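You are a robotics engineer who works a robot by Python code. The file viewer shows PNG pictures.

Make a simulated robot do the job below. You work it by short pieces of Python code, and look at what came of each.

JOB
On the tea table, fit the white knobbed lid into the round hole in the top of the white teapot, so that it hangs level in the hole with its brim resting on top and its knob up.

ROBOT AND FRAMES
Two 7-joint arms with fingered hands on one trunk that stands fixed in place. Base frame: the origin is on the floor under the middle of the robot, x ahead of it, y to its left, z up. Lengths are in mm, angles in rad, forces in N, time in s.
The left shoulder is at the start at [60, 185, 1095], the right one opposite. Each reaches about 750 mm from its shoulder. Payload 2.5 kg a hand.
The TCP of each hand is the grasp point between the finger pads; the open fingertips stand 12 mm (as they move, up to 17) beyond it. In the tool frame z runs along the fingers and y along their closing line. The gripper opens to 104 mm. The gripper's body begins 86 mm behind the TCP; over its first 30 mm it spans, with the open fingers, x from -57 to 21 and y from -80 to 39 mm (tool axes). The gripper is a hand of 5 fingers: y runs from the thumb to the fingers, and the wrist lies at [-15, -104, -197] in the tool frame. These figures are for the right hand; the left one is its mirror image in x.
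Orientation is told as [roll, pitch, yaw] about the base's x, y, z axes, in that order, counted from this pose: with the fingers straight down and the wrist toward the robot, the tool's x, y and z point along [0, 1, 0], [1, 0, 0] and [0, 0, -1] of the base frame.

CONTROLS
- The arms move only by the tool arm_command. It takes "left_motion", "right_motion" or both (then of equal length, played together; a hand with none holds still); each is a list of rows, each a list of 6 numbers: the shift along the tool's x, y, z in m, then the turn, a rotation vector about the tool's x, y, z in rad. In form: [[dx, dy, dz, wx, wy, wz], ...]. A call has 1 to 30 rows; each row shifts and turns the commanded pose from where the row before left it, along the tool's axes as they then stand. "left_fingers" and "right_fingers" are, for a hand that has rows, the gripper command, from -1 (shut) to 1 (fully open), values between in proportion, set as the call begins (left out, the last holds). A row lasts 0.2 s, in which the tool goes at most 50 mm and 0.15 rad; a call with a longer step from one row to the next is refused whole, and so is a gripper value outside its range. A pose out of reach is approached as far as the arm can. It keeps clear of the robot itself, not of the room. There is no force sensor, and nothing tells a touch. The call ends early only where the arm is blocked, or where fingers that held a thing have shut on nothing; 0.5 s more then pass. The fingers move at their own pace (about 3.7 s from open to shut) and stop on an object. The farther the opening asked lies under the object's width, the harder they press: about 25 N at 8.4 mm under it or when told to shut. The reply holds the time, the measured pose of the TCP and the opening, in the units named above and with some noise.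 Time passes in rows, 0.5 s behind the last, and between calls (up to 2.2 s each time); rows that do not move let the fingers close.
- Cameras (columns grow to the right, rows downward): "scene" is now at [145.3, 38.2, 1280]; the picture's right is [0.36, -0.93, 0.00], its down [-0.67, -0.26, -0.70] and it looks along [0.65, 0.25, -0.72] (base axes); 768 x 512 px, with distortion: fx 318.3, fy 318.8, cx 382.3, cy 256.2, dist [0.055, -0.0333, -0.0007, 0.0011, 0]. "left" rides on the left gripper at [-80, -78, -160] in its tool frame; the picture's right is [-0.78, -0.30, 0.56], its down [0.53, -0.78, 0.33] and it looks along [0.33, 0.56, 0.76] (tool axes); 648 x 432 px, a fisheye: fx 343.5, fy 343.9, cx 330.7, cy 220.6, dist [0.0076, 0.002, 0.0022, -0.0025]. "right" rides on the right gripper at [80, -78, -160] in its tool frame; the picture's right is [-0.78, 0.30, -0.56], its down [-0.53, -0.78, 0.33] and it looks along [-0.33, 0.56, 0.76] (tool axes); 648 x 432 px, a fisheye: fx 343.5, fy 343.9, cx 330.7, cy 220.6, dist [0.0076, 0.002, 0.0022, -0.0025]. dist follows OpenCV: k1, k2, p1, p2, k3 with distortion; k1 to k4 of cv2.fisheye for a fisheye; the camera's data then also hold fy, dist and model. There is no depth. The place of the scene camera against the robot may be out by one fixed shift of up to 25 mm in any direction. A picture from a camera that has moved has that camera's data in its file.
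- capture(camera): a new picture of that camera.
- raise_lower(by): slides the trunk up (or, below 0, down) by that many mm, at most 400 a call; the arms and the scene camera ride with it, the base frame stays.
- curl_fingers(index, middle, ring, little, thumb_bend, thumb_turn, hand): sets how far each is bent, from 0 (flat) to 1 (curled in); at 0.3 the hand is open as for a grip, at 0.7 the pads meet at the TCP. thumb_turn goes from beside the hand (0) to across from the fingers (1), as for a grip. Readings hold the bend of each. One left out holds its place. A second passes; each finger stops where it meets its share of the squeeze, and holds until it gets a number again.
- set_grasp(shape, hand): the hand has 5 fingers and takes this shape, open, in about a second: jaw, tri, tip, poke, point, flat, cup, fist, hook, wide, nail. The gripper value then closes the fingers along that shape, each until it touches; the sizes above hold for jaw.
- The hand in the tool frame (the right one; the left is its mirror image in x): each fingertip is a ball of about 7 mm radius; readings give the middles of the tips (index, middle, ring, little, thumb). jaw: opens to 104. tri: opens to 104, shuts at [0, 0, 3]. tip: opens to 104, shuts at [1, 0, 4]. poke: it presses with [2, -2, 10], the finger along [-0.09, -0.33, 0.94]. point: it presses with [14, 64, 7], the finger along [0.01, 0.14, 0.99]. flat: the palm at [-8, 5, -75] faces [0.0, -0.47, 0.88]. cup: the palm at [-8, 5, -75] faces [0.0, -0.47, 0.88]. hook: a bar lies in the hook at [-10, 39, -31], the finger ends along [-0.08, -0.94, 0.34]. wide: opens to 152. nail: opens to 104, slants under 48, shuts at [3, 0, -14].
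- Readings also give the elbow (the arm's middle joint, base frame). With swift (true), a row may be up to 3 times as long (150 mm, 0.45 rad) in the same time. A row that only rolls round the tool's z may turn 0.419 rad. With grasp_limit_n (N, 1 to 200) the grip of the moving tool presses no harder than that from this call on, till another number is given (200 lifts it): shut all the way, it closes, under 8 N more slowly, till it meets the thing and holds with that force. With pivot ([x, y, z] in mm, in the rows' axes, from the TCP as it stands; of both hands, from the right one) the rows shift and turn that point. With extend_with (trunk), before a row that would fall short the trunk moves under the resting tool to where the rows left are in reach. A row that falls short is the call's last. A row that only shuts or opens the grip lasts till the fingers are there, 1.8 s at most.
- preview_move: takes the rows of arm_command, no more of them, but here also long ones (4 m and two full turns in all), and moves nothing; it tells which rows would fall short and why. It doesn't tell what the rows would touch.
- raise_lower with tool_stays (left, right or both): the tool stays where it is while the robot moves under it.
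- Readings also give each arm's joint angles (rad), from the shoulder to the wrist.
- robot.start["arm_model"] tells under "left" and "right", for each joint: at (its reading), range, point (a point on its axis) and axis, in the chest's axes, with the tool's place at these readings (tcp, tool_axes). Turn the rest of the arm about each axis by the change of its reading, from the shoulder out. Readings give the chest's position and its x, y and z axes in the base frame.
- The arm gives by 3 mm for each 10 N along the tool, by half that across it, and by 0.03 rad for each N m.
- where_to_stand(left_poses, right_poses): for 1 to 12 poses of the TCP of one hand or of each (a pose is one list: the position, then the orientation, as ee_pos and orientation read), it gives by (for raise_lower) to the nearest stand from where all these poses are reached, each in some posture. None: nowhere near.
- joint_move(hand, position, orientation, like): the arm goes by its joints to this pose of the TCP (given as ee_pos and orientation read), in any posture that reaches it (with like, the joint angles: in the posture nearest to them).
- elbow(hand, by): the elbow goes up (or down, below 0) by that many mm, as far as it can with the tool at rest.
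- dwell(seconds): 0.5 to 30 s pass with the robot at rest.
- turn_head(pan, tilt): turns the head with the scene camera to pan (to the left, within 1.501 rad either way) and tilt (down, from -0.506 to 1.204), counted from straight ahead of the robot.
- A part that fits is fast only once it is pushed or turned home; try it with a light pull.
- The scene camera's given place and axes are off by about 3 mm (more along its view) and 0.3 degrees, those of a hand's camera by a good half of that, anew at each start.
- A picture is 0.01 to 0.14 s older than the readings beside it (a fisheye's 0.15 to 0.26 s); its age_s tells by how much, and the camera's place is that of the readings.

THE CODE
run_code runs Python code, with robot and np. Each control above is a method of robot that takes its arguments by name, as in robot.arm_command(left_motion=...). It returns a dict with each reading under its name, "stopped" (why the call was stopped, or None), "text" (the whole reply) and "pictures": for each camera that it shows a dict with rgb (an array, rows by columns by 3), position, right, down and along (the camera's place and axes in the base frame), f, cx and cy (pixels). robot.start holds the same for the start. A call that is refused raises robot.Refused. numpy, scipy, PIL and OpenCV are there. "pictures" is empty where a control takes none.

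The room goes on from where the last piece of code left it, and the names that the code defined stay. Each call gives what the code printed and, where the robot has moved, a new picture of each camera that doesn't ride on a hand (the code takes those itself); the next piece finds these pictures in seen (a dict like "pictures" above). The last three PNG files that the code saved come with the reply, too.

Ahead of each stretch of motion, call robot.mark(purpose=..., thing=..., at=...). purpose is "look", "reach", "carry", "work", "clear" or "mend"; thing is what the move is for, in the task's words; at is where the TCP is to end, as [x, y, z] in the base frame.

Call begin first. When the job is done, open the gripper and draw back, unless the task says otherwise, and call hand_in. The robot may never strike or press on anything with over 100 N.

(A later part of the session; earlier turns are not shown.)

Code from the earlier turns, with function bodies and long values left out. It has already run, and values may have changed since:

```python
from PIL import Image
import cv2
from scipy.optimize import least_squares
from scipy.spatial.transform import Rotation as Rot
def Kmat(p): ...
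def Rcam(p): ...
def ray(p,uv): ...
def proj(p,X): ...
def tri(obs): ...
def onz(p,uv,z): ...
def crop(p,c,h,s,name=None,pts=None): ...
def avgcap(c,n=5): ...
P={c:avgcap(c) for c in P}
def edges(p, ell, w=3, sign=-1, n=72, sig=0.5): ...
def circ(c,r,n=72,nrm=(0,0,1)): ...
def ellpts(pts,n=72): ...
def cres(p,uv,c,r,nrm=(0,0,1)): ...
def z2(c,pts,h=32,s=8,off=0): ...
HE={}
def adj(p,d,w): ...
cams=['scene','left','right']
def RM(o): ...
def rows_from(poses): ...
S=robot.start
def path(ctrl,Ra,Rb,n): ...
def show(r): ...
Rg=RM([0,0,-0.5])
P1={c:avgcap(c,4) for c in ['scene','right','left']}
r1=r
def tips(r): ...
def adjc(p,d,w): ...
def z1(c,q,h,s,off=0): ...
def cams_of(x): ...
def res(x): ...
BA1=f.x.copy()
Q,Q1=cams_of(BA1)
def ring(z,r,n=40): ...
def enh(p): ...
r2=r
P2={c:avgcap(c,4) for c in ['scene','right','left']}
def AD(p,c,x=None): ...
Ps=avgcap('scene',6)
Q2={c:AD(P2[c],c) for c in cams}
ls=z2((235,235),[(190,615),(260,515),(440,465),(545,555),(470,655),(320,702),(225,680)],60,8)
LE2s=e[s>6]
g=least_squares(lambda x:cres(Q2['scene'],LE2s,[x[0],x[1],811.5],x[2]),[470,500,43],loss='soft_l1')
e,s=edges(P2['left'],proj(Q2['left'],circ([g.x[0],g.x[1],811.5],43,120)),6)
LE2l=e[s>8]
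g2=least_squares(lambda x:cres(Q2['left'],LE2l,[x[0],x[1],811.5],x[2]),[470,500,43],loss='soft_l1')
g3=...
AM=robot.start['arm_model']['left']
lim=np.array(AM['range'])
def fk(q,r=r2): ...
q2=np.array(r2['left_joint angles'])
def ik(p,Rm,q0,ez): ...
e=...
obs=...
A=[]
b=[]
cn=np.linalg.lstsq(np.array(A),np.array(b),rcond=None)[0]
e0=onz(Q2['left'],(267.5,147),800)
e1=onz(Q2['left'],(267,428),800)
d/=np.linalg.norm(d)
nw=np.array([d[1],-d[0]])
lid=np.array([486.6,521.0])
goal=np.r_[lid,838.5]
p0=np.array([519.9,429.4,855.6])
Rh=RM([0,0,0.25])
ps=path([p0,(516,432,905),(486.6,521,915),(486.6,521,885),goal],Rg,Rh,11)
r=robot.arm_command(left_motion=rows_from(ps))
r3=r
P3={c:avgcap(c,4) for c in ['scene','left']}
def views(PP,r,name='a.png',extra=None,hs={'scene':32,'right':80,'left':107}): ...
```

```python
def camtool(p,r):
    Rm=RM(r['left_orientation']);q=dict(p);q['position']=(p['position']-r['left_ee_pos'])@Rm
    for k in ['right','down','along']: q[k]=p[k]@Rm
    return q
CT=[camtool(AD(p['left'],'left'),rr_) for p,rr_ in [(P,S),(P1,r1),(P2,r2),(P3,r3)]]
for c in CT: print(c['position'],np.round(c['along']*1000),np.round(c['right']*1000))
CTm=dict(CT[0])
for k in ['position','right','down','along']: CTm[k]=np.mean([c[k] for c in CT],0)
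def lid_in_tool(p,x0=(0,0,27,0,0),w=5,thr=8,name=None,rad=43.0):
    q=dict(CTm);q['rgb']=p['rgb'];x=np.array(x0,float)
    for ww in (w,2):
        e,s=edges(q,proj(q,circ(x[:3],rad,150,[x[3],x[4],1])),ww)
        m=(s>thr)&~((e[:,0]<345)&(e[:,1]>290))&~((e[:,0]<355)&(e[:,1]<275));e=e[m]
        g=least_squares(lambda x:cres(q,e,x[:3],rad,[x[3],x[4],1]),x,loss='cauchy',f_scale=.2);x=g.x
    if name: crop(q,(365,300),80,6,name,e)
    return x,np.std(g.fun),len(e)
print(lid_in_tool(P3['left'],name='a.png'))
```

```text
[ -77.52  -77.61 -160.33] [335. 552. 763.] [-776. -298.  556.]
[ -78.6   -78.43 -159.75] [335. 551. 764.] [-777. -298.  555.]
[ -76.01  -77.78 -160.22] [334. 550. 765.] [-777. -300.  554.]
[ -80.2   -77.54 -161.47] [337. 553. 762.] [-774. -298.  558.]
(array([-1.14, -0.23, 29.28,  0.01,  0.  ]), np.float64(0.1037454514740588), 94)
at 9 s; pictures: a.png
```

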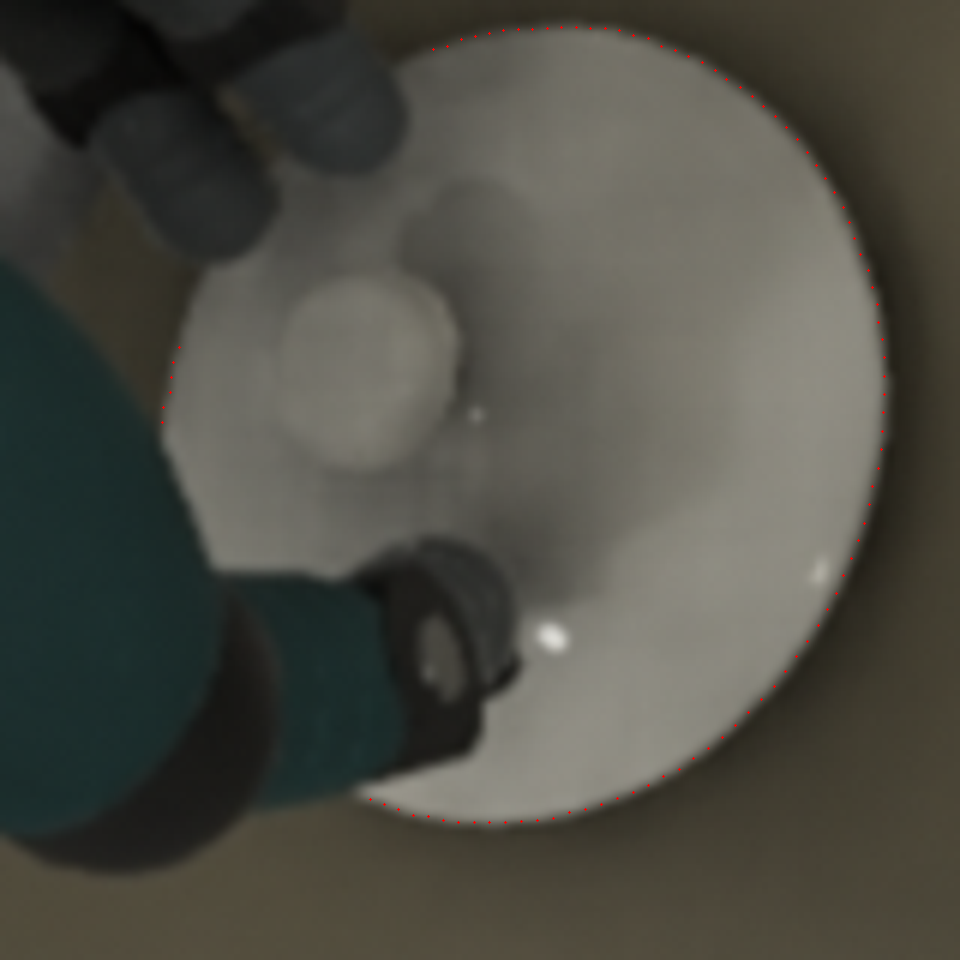

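```python
robot.mark(purpose='reach',thing='white knobbed lid',at=[486.7,521,837])
r=robot.arm_command(left_motion=[[-0.0007,0,0.0015,0,0,0]]+[[0]*6]*3,left_fingers=-1,grasp_limit_n=12);show(r);r4=r;print(r['text'][-900:])
P4={c:avgcap(c,4) for c in ['scene','left']}
print(lid_in_tool(P4['left'],name='b.png'));views(P4,r4)
```

```text
t 9.9
stopped None
left_ee_pos [487.9, 520.3, 837.0]
left_orientation [0.0, -0.002, 0.253]
left_opening 12.1
left_bend [0.66, 0.66, 0.95, 0.96, 0.64, 1.0]
left_fingertips [[-8.8, 10.9, 3.9], [9.4, 11.4, 3.7], [24.9, -6.5, -55.2], [35.8, -8.5, -61.9], [0.1, -17.2, 2.9]]
left_joint angles [-0.88, 2.066, 0.12, 1.196, 2.386, -0.356, -0.175]
left_elbow [173.3, 419.6, 1161.0]
chest position [5.2, 2.4, 1095.7]
right_ee_pos [406.5, 75.6, 1108.9]
6, 0.66, 0.95, 0.96, 0.64, 1.0]
left_fingertips: [[-8.8, 10.9, 3.9], [9.4, 11.4, 3.7], [24.9, -6.5, -55.2], [35.8, -8.5, -61.9], [0.1, -17.2, 2.9]]
left_joint angles: [-0.88, 2.066, 0.12, 1.196, 2.386, -0.356, -0.175]
left_elbow: [173.3, 419.6, 1161.0]
right_ee_pos: [406.5, 75.6, 1108.9]
right_orientation: [-0.002, 0.002, -0.001]
right_opening: 103.7
right_shape: jaw
right_bend: [0.3, 0.3, 0.3, 0.3, 0.3, 0.97]
right_fingertips: [[6.0, 58.0, 3.1], [-10.7, 59.4, 4.6], [-27.6, 59.0, 0.0], [-43.2, 57.3, -19.6], [-0.3, -59.0, 2.2]]
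right_joint angles: [2.119, 0.087, -1.363, 1.569, -1.672, 1.768, -1.679]
right_elbow: [288.6, -187.4, 1240.5]
left joints allow a turn about the tool's z of: [0.349, -0.524]
trunk travel left (down, up): [-650.0, 200.0]
chest position: [5.2, 2.4, 1095.7]
chest axes: [[1.0, -0.0001, -0.0037], [0.0, 1.0, -0.0025], [0.0037, 0.0025, 1.0]]
head pan, tilt: [0.367, 0.798]
(array([ 0.19, -0.52, 27.96,  0.01,  0.  ]), np.float64(0.12241537737134728), 91)
at 10 s; pictures: scene, b.png, a.png
```

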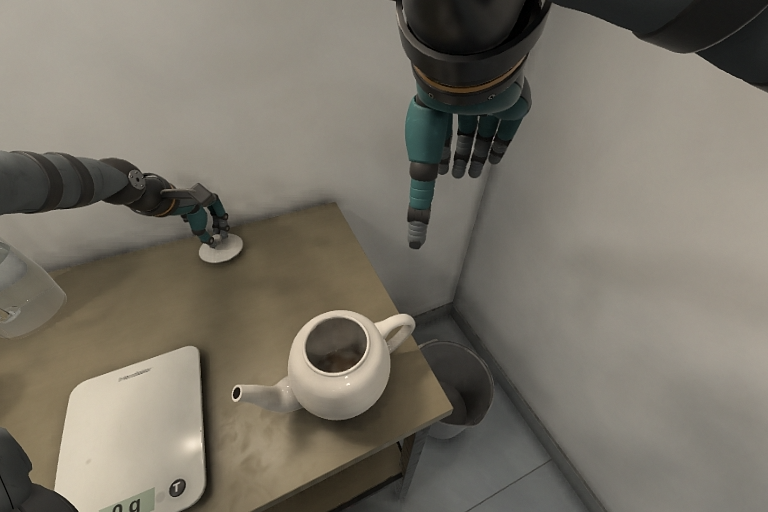

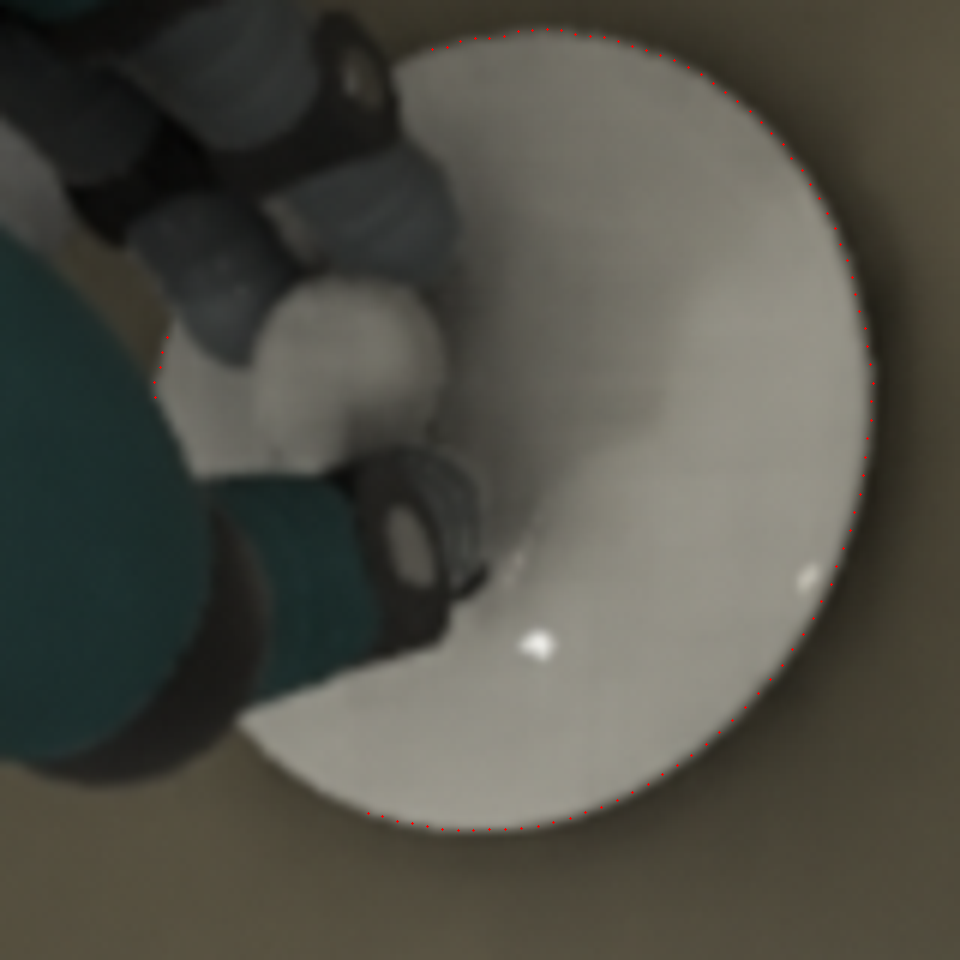

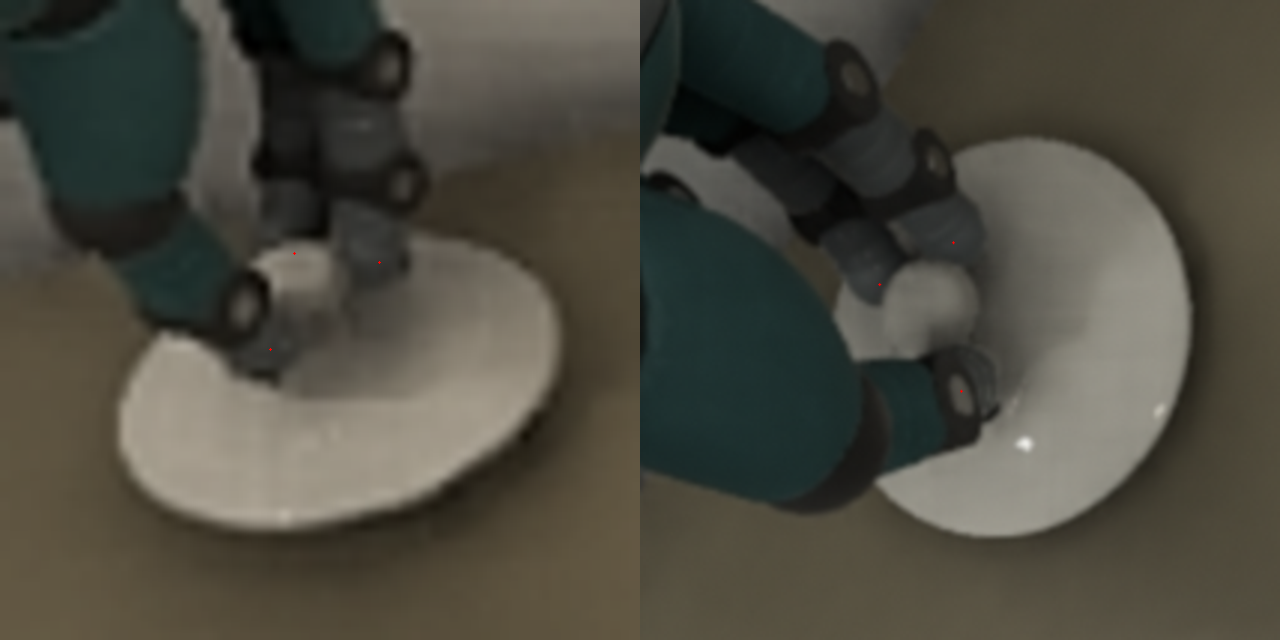

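```python
p0=np.array([487.3,521.0,837.0]);goal=np.array([325.4,160.8,982]);Rp=RM([0,0,-0.95])
ps=path([p0,(487,521,950),(430,390,1000),(335,180,1015),goal],Rh,Rp,19);rows=rows_from(ps)
pv=robot.preview_move(left_motion=rows+[[0,0,.02,0,0,0],[0,0,.022,0,0,0]]);print(pv['text'])
print(np.array([p for p,_ in ps])[::2])
assert 'every row is in reach' in pv['text']
robot.mark(purpose='carry',thing='white knobbed lid',at=goal.tolist())
r=robot.arm_command(left_motion=rows);print(r['text']);r5=r
P5={c:avgcap(c,5) for c in ['scene','right','left']}
print(lid_in_tool(P5['left']))
for c in ['left','right']:
    im=Image.fromarray(P5[c]['rgb']); im.resize((im.width*2,im.height*2),Image.LANCZOS).save(c+'1.png')
crop(P5['scene'],(335,330),70,7,'a.png');
```

```text
every row is in reach
left fingertips at the last pose, as now bent (base frame): [[324.0, 146.0, 934.0], [340.0, 156.0, 934.0], [341.0, 180.0, 993.0], [350.0, 187.0, 1001.0], [315.0, 174.0, 935.0]]
[[487.3  521.   837.  ]
 [486.99 520.35 849.69]
 [482.68 510.7  884.7 ]
 [467.7  476.86 927.23]
 [442.56 420.2  960.89]
 [412.51 352.86 982.76]
 [382.24 285.41 994.48]
 [355.65 226.56 997.64]
 [336.06 183.61 993.54]
 [326.32 162.68 984.41]]
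t: 14.9
left_ee_pos: [326.3, 159.1, 980.3]
left_orientation: [-0.002, -0.002, -0.95]
left_opening: 10.7
left_shape: tri
left_bend: [0.67, 0.67, 1.0, 1.0, 0.65, 1.0]
left_fingertips: [[-10.2, 10.1, 3.8], [9.4, 11.4, 3.7], [25.5, -4.7, -65.3], [36.5, -5.9, -70.6], [-0.4, -14.1, 2.8]]
left_joint angles: [-0.016, 2.18, 0.152, 2.354, 2.323, -0.609, -0.346]
left_elbow: [82.1, 406.8, 1252.4]
right_ee_pos: [406.3, 75.6, 1108.9]
right_orientation: [-0.002, 0.002, -0.001]
right_opening: 103.7
right_shape: jaw
right_bend: [0.3, 0.3, 0.3, 0.3, 0.3, 0.97]
right_fingertips: [[6.0, 58.0, 3.1], [-10.7, 59.4, 4.6], [-27.6, 59.0, 0.0], [-43.2, 57.3, -19.6], [-0.3, -59.0, 2.2]]
right_joint angles: [2.117, 0.082, -1.365, 1.564, -1.674, 1.766, -1.679]
right_elbow: [288.6, -190.0, 1241.0]
left joints allow a turn about the tool's z of: [2.269, -0.349]
trunk travel left (down, up): [-650.0, 200.0]
chest position: [1.8, 0.5, 1096.1]
chest axes: [[1.0, 0.0, -0.003], [0.0, 1.0, -0.0016], [0.003, 0.0016, 1.0]]
head pan, tilt: [0.367, 0.798]
(array([ 2.07,  0.92, 29.3 ,  0.01,  0.04]), np.float64(0.22720975281569433), 73)
at 15 s; pictures: scene, left1.png, right1.png, a.png
```

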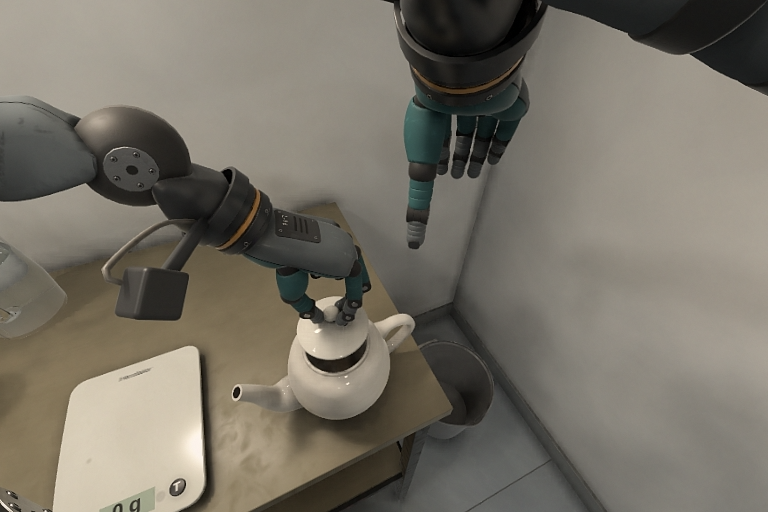

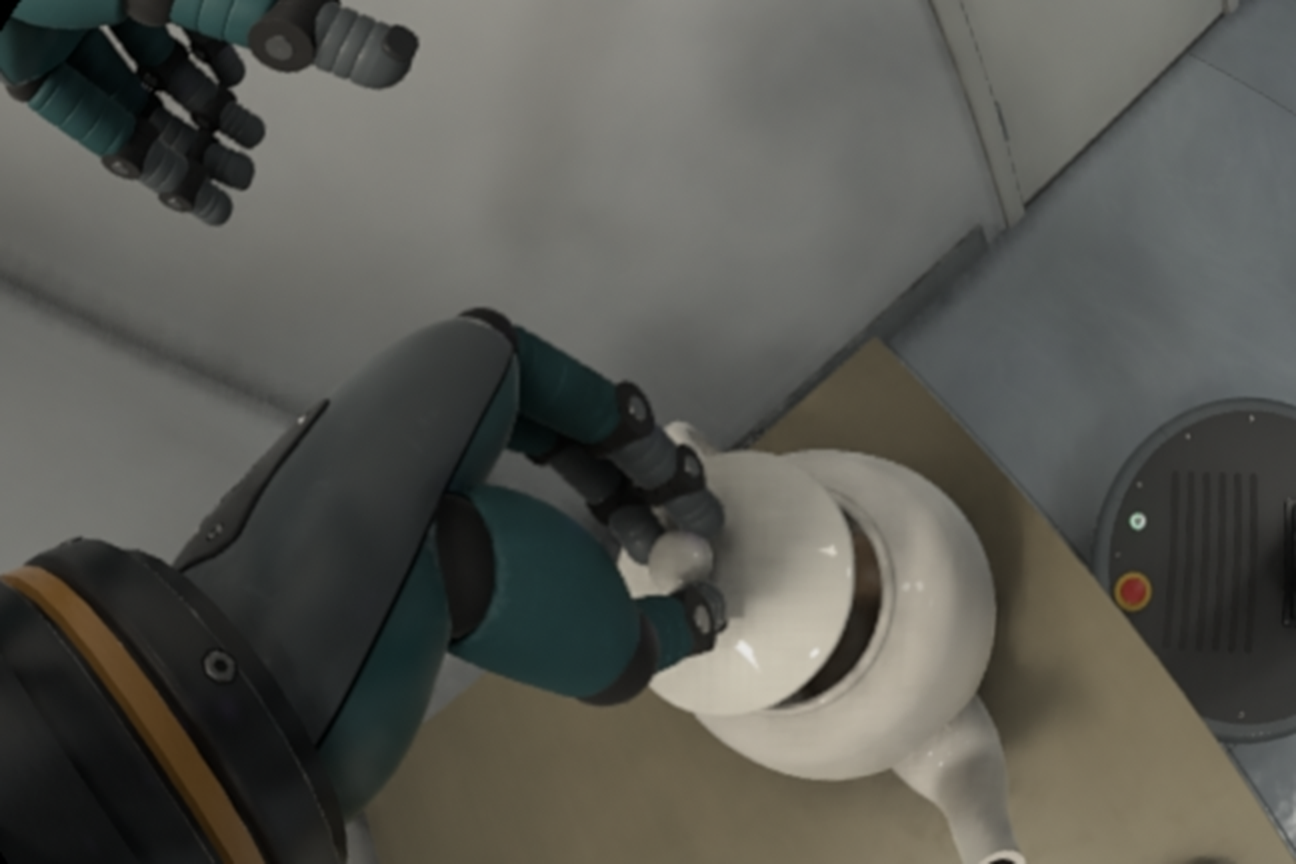

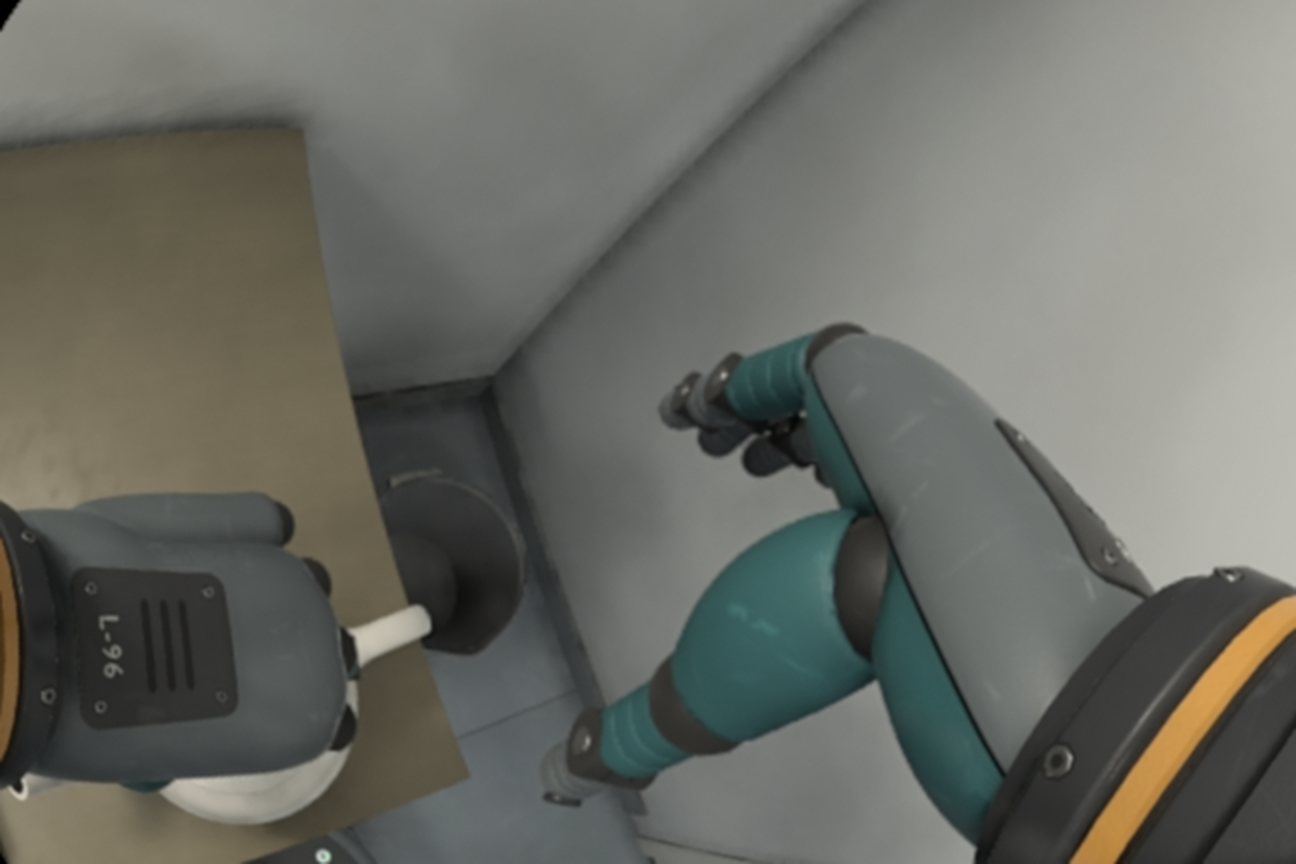

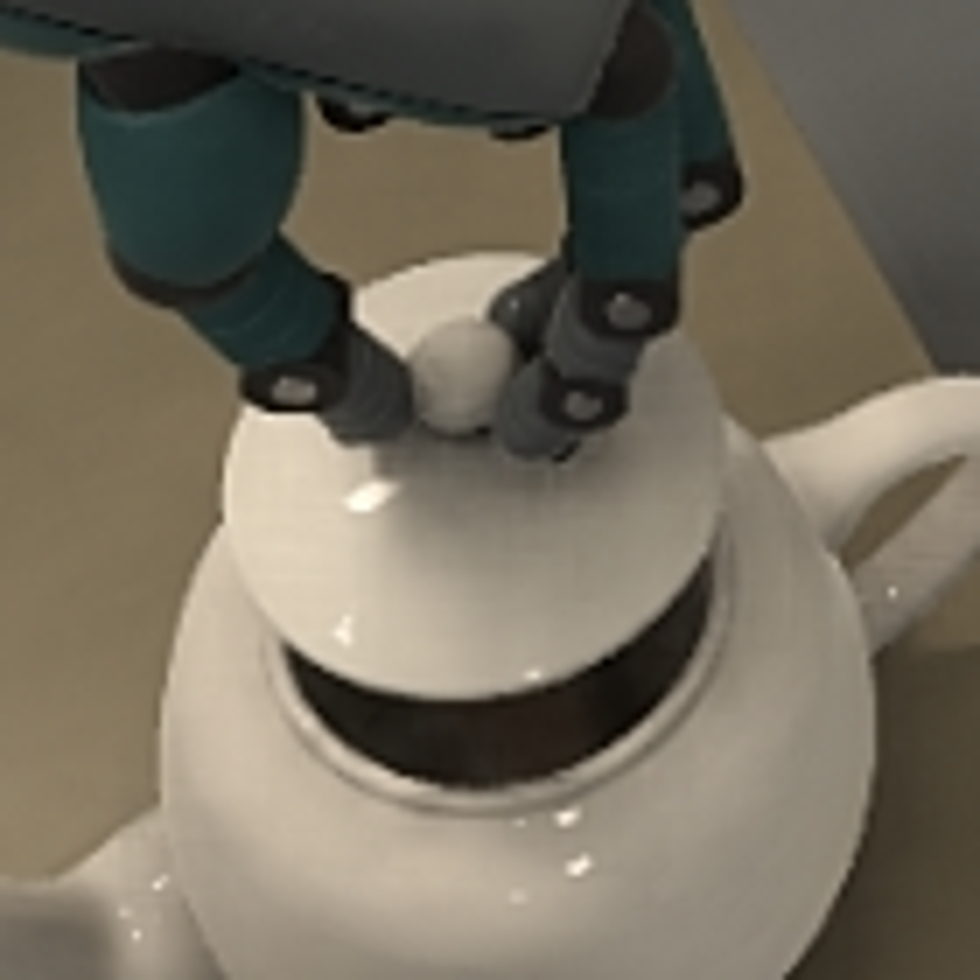

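```python
Q5={c:AD(P5[c],c) for c in P5}
Rm=RM(r5['left_orientation']);tp=np.array(r5['left_ee_pos'])
print('cam in tool',camtool(Q5['left'],r5)['position'],CTm['position'], P5['scene']['position'])
# lid edges
ls=z2((335,330),[(224,490),(240,415),(370,280),(490,251),(700,360),(724,450),(640,625),(450,700),(290,643)],70,7)
e,s=edges(P5['scene'],ellpts(ls,120),1.5)
zz=(e-[265,260]+.5)*7
m=(s>15)&~((zz[:,0]<365)&(zz[:,1]<420))&~((zz[:,0]>535)&(zz[:,1]<345));Ls=e[m]
q=dict(CTm);q['rgb']=P5['left']['rgb']
e,s=edges(q,proj(q,circ([2.07,.92,29.3],43,200,[.01,.04,1])),2)
m=(s>12)&~((e[:,0]<328)&(e[:,1]>295))&~((e[:,0]<355)&(e[:,1]<275));Ll=e[m]
hl=proj(Q5['left'],circ(BA1[22:25],BA1[25],200))
e,s=edges(P5['left'],hl,5,sign=1);m=(s>15)&(e[:,0]>398)&(e[:,1]>262);Hl=e[m]
e,s=edges(P5['scene'],proj(Q5['scene'],circ(BA1[22:25],BA1[25],120)),2,sign=1);zz=(e-[265,260]+.5)*7;m=(s>20)&(zz[:,1]>590)&(zz[:,0]>295);Hs=e[m]
Image.fromarray(np.hstack([crop(P5['scene'],(335,335),50,8,None,np.vstack([Ls,Hs])),crop(P5['left'],(385,295),80,5,None,np.vstack([Ll,Hl]))])).save('a.png')
def res5(x):
    lc=x[0:3];n=[x[3],x[4],1];lr=x[5];hc=x[6:9];hr=x[9]
    qs=adj(Q5['scene'],x[10:13],np.zeros(3));ql=adj(Q5['left'],x[13:16],np.zeros(3));qs0=adj(Q['scene'],x[10:13]+x[16:19],np.zeros(3));qr=adj(Q['right'],x[19:22],np.zeros(3))
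    return np.r_[cres(qs,Ls,lc,lr,n)/.6,cres(ql,Ll,lc,lr,n)/.5,cres(qs,Hs,hc,hr)/.6,cres(ql,Hl,hc,hr)/.5,cres(qs0,HE['scene'],hc,hr)/1,cres(qr,HE['right'],hc,hr)/1,(lr-43)/.3,x[10:13]/2,x[13:16]/1,x[16:19]/.7,x[19:22]/1.5]
g=least_squares(res5,np.r_[326,160,952,0,0,43,BA1[22:26],np.zeros(12)],loss='soft_l1')
print('lid',g.x[:3],g.x[3:5]*57.3,g.x[5],'hole',g.x[6:10],g.x[10:],np.std(g.fun));C=np.linalg.inv(g.jac.T@g.jac)
D=np.zeros((3,22));D[:,6:9]=np.eye(3);D[:,:3]=-np.eye(3);print('delta',D@g.x,np.sqrt(np.diag(D@C@D.T)),'tilt sd',np.sqrt(np.diag(C))[3:5]*57.3)
```

```text
cam in tool [ -77.08  -78.21 -160.3 ] [ -78.08  -77.84 -160.44] [ 145.5   37.3 1280.8]
lid [327.18 160.7  954.54] [-0.63 -0.52] 42.71117615122549 hole [325.69 160.49 916.62  38.66] [-0.36 -0.35  0.17 -0.06  0.24 -0.1   0.17 -0.32  0.36  0.34 -0.33  0.13] 0.3831403026894124
delta [ -1.49  -0.21 -37.92] [0.32 0.13 0.66] tilt sd [0.31 0.36]
at 15 s; pictures: a.png
```

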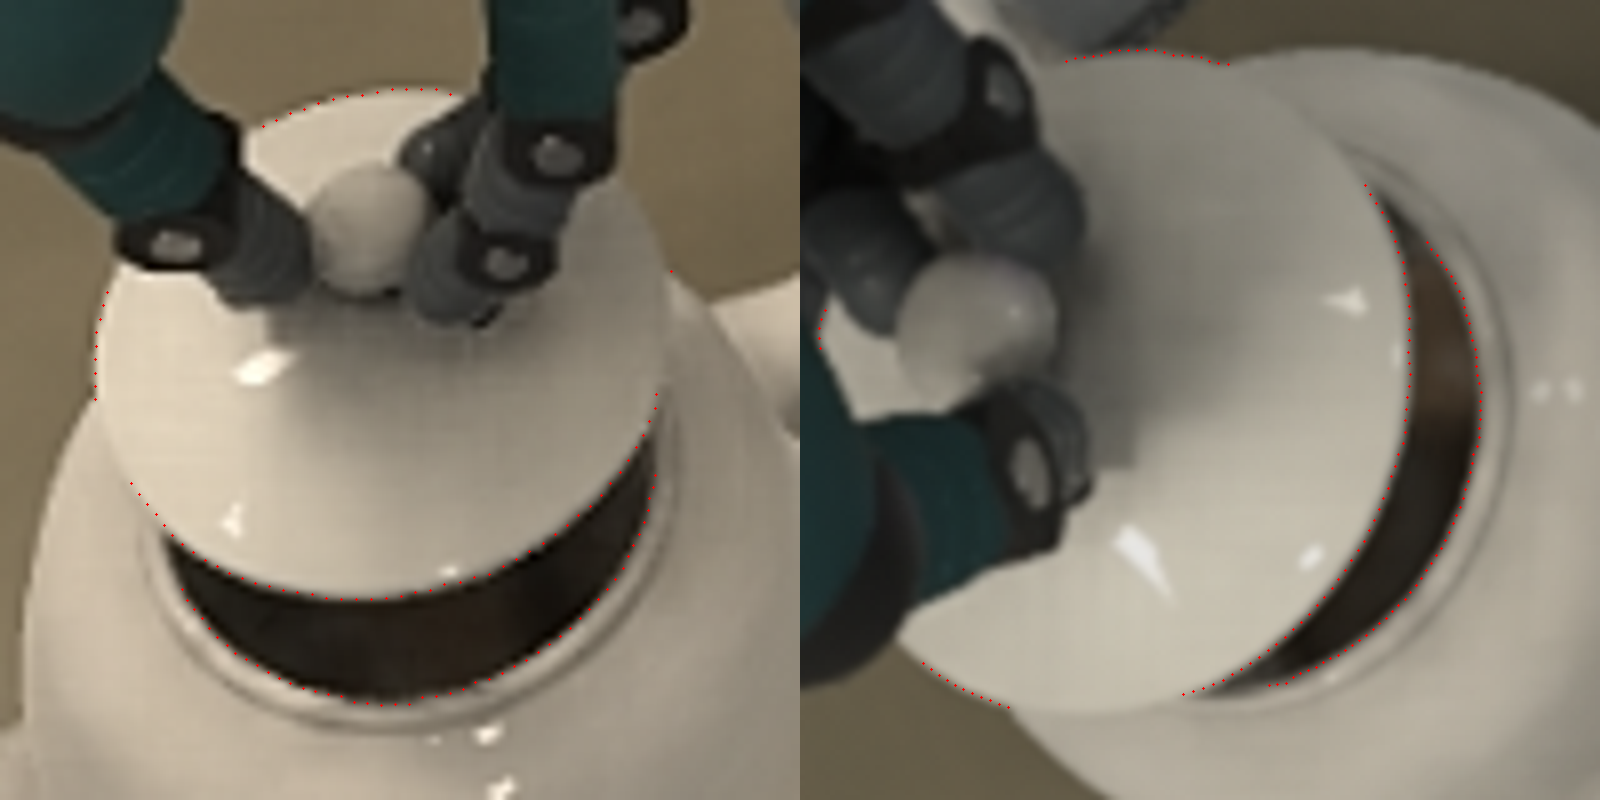

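```python
X5=g.x.copy()
p0=np.array([325.8,159.8,981.]);d=np.array([-1.4,-0.2,-35.5]);goal=p0+d
ps=path([p0,p0+[d[0],d[1],-5],p0+[d[0],d[1],-15],goal],Rp,Rp,8)
robot.mark(purpose='carry',thing='white knobbed lid',at=goal.tolist())
r=robot.arm_command(left_motion=rows_from(ps));show(r);r6=r
P6={c:avgcap(c,5) for c in ['scene','left']}
Q6={c:AD(P6[c],c) for c in P6}
print(P6['left']['position']-P5['left']['position'])
X=circ(X5[6:9]+[0,0,2.4],42.7,40)
Image.fromarray(np.hstack([crop(P6['scene'],(335,335),50,8,None,proj(Q6['scene'],X)),crop(P6['left'],(385,295),80,5,None,Ll[::3])])).save('a.png')
```

```text
t 16.7
stopped None
left_ee_pos [324.5, 161.8, 946.1]
left_orientation [0.008, 0.005, -0.949]
left_opening 11.5
left_bend [0.67, 0.67, 1.0, 1.0, 0.64, 1.0]
left_fingertips [[-8.8, 10.7, 4.2], [9.6, 12.3, 3.2], [24.4, -3.0, -65.2], [36.5, -5.9, -70.6], [0.2, -15.3, 2.6]]
left_joint angles [-0.101, 2.204, 0.082, 2.403, 2.201, -0.463, -0.318]
left_elbow [96.1, 399.8, 1252.4]
chest position [1.7, 0.5, 1096.2]
right_ee_pos [406.2, 75.6, 1109.0]
[ -2.6  -1.  -33.9]
at 17 s; pictures: scene, a.png
```

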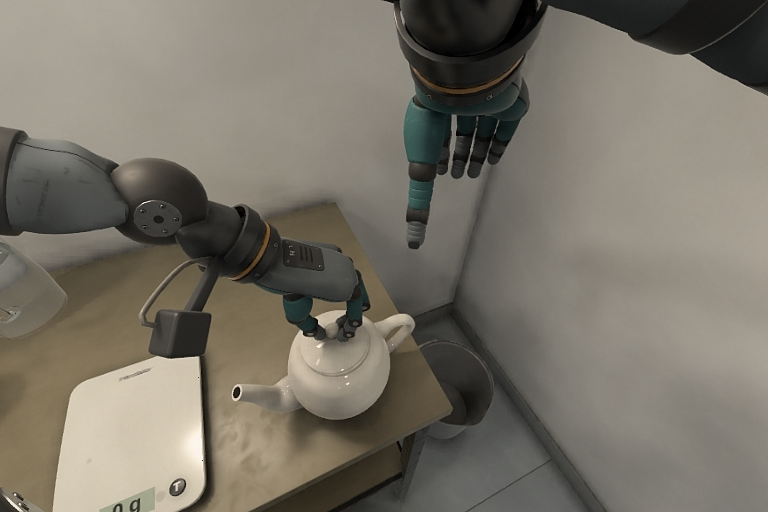

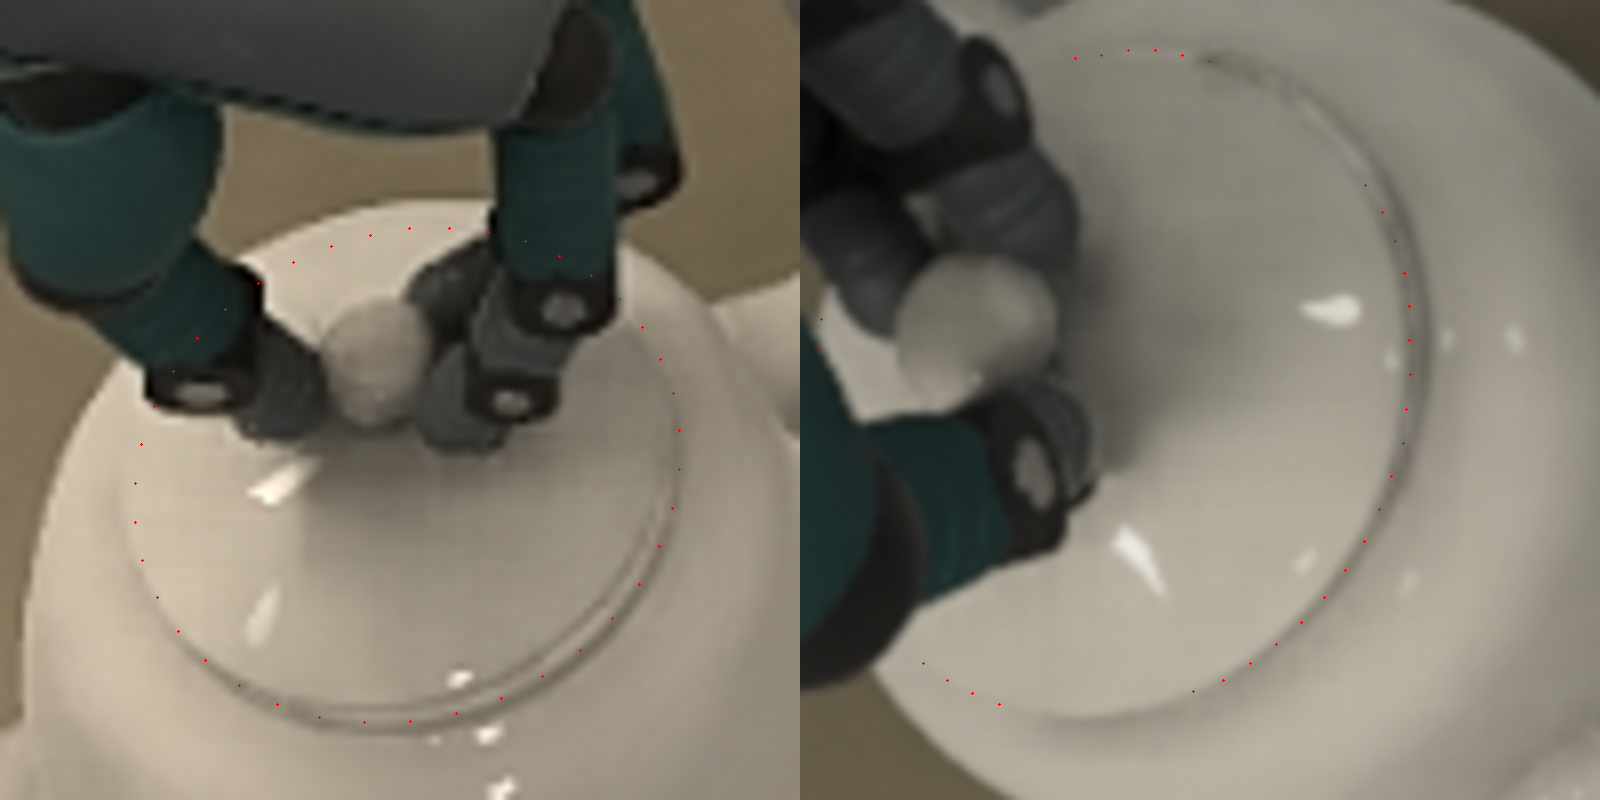

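```python
def enh2(p,lo=110,k=2.6):
    q=dict(p);q['rgb']=np.clip((p['rgb'].astype(float)-lo)*k,0,255).astype(np.uint8);return q
# knob / fingertip shift in the scene picture
k5=z1((335,335),[(370,230)],50,8)[0];k6=z1((335,335),[(375,362)],50,8)[0]
K5=onz(Q5['scene'],k5,X5[2]+23);print(K5)
for dz in [-33,-34,-35.5]: print(dz,onz(Q6['scene'],k6,K5[2]+dz)-K5)
# pot features in the hand camera
Image.fromarray(np.hstack([crop(enh2(P6['scene'],90,2),(335,345),40,10),crop(enh2(P6['left'],80,2.3),(375,295),80,5)])).save('a.png')
im=Image.fromarray(P6['left']['rgb']); im.resize((im.width*2,im.height*2),Image.LANCZOS).save('left1.png')
```

```text
[328.3  161.59 977.54]
-33 [ -2.31   2.09 -33.  ]
-34 [ -1.81   2.47 -34.  ]
-35.5 [ -1.07   3.04 -35.5 ]
at 17 s; pictures: a.png, left1.png
```

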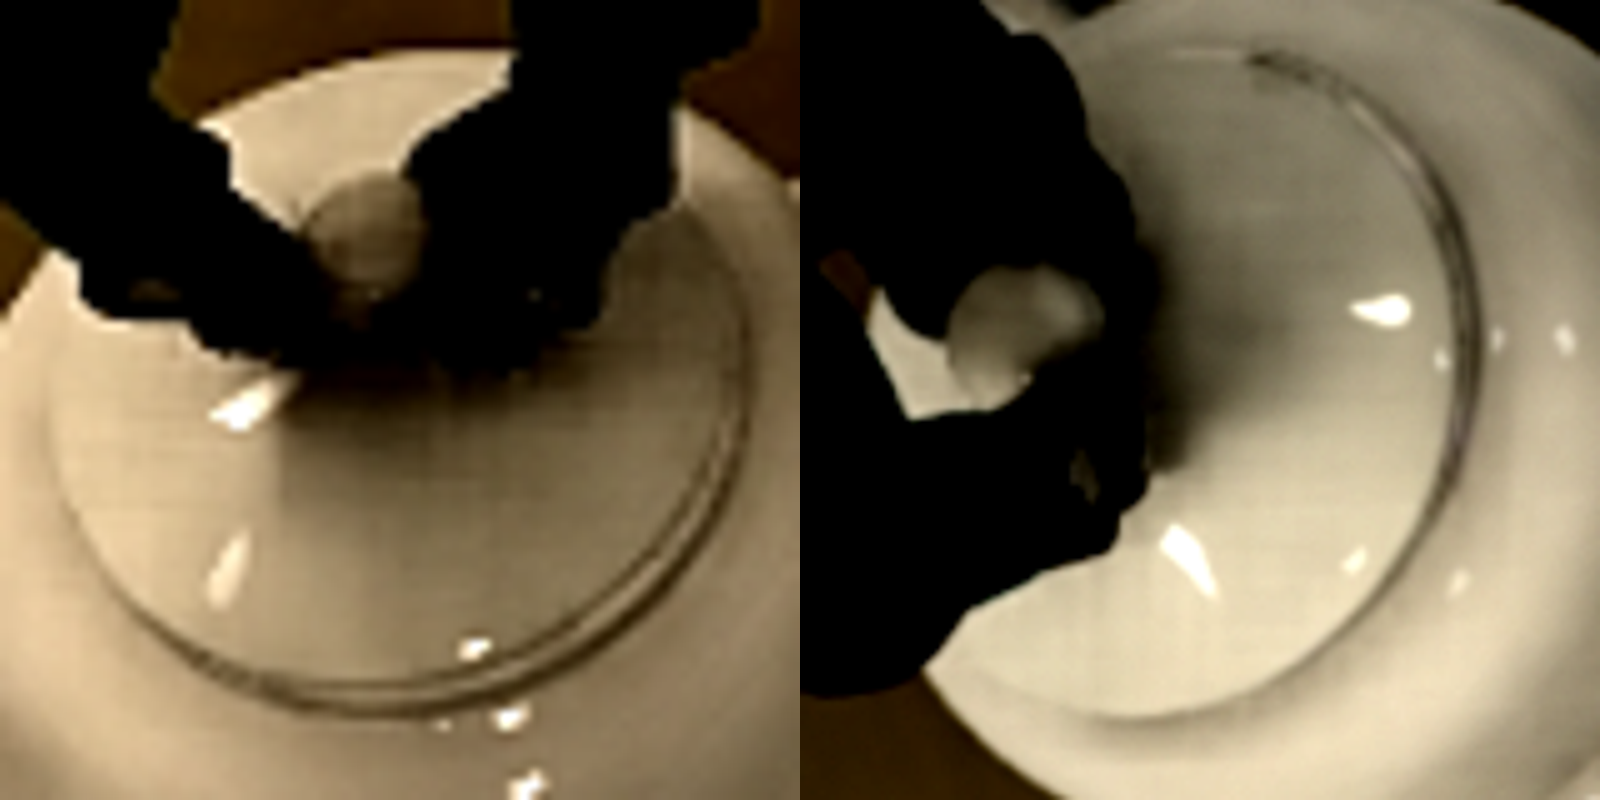

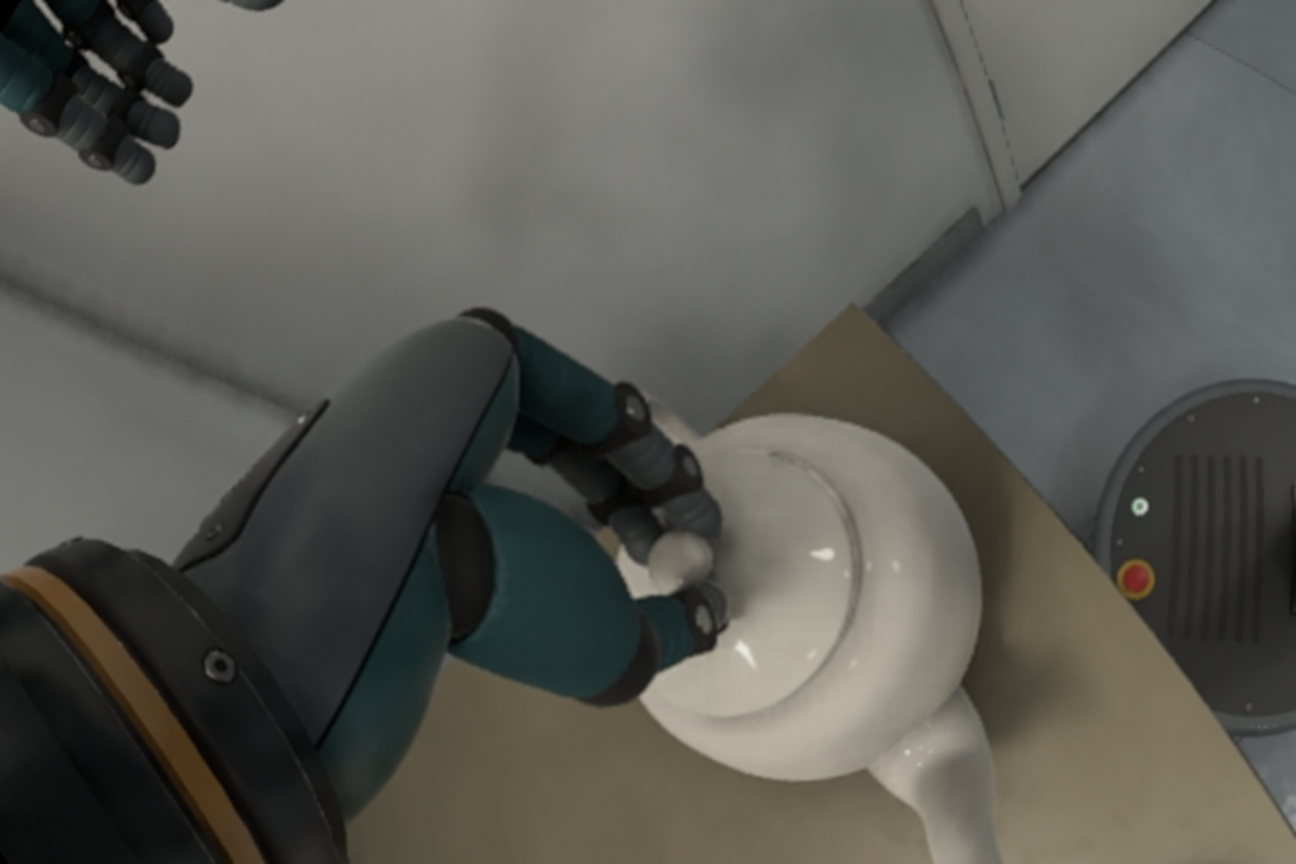

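```python
d=np.array([0.2,-2.2,-1.8])
robot.mark(purpose='carry',thing='white knobbed lid',at=(np.array(r6['left_ee_pos'])+d).tolist())
row=[float(v) for v in np.r_[Rp.T@d/2000,0,0,0]]
r=robot.arm_command(left_motion=[row,row]);show(r);r7=r
P7={c:avgcap(c,5) for c in ['scene','left']}
Q7={c:AD(P7[c],c) for c in P7}
print(P7['left']['position']-P6['left']['position'])
Image.fromarray(np.hstack([crop(P7['scene'],(335,335),50,8,None,proj(Q7['scene'],X)),crop(P7['left'],(385,295),80,5,None,Ll[::3])])).save('a.png')
```

```text
t 17.3
stopped None
left_ee_pos [323.1, 157.9, 945.2]
left_orientation [0.007, 0.004, -0.949]
left_opening 12.0
left_bend [0.69, 0.68, 1.0, 1.0, 0.64, 1.0]
left_fingertips [[-9.2, 8.7, 3.7], [9.6, 10.7, 3.5], [24.4, -3.0, -65.2], [36.5, -5.9, -70.6], [0.3, -16.2, 3.9]]
left_joint angles [-0.117, 2.218, 0.093, 2.407, 2.197, -0.447, -0.304]
left_elbow [96.2, 400.3, 1255.1]
chest position [3.0, 2.3, 1096.4]
right_ee_pos [405.9, 76.1, 1109.1]
[ 0.6 -1.6 -1.7]
at 17 s; pictures: scene, a.png
```

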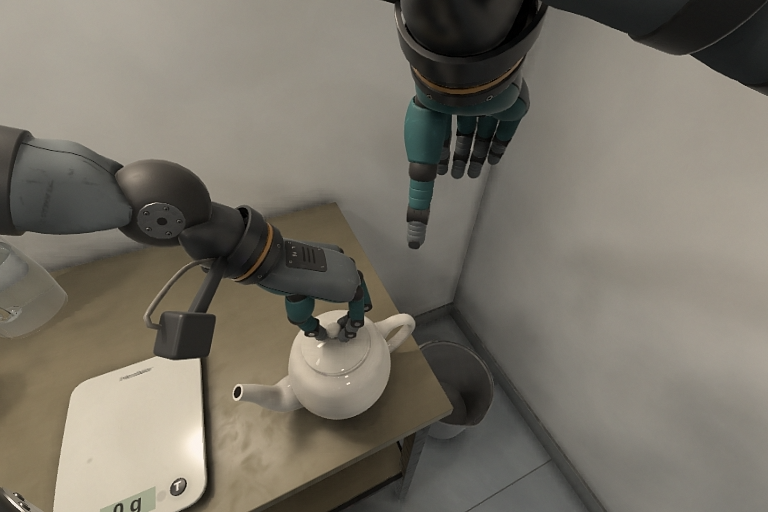

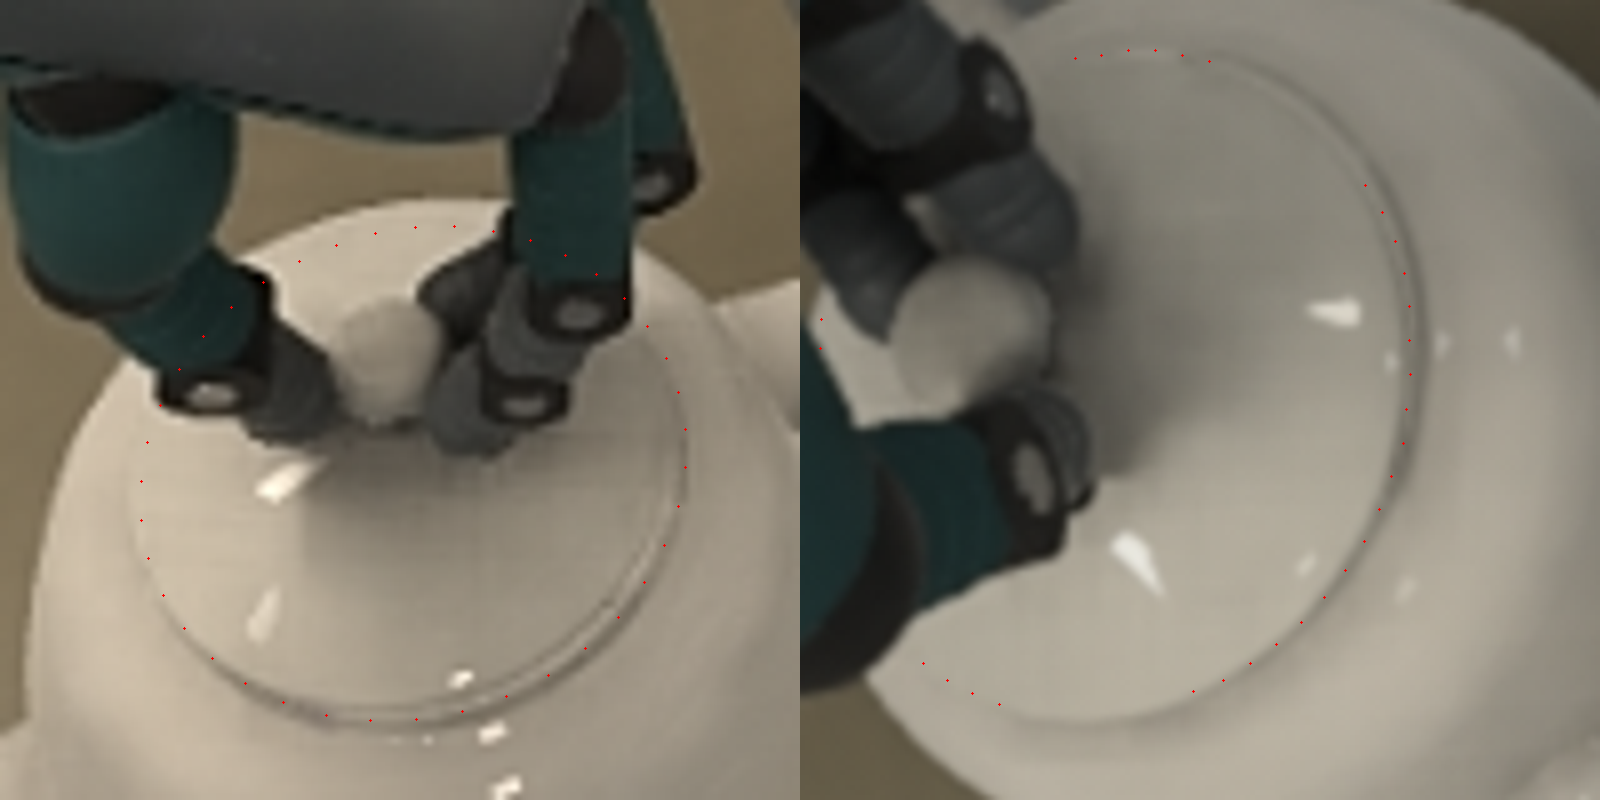

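```python
p0=np.array([324,159,945.]);goal=np.array([350,290,1030.]);Re=RM([0,0,-0.7])
ps=path([p0,(324,159,1010),(335,210,1030),goal],Rp,Re,10);rows=rows_from(ps)
pv=robot.preview_move(left_motion=rows);print(pv['text']);assert 'every row is in reach' in pv['text']
robot.mark(purpose='clear',thing='white knobbed lid',at=goal.tolist())
r=robot.arm_command(left_motion=[[0]*6],left_fingers=-0.25);print(r['left_opening'],r['t'])
assert r['left_opening']>30
r=robot.arm_command(left_motion=rows,left_fingers=1);show(r);r8=r
P8={c:avgcap(c,6) for c in ['scene','right','left']}
Q8={c:AD(P8[c],c) for c in P8}
X=np.vstack([circ(X5[6:9]+[0,0,3.4],42.7,30),circ(X5[6:9]+[0,0,3.4+29.6],7,10)])
out=[]
for c,h in [('scene',64),('right',64),('left',80)]:
    out.append(crop(P8[c],proj(Q8[c],X5[6:9]),h,320//h,None,proj(Q8[c],X)))
Image.fromarray(np.hstack(out)).save('a.png')
im=Image.fromarray(P8['left']['rgb']); im.resize((im.width*2,im.height*2),Image.LANCZOS).save('left1.png')
```

```text
every row is in reach
left fingertips at the last pose, as now bent (base frame): [[351.0, 276.0, 1024.0], [364.0, 288.0, 1026.0], [362.0, 310.0, 1094.0], [369.0, 321.0, 1099.0], [337.0, 299.0, 1025.0]]
39.2 19.0
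t 21.4
stopped None
left_ee_pos [348.2, 288.2, 1029.4]
left_orientation [0.0, 0.0, -0.699]
left_opening 99.9
left_bend [0.3, 0.3, 0.95, 0.96, 0.15, 0.97]
left_fingertips [[-9.6, 58.7, 2.8], [7.9, 57.6, 3.8], [25.6, -7.3, -54.5], [36.1, -8.6, -62.5], [-0.4, -59.2, 0.9]]
left_joint angles [0.415, 2.063, -0.216, 2.035, 2.354, -0.983, -0.475]
left_elbow [28.6, 426.2, 1216.1]
chest position [2.8, 2.4, 1094.0]
right_ee_pos [406.3, 75.6, 1109.0]
at 21 s; pictures: scene, a.png, left1.png
```

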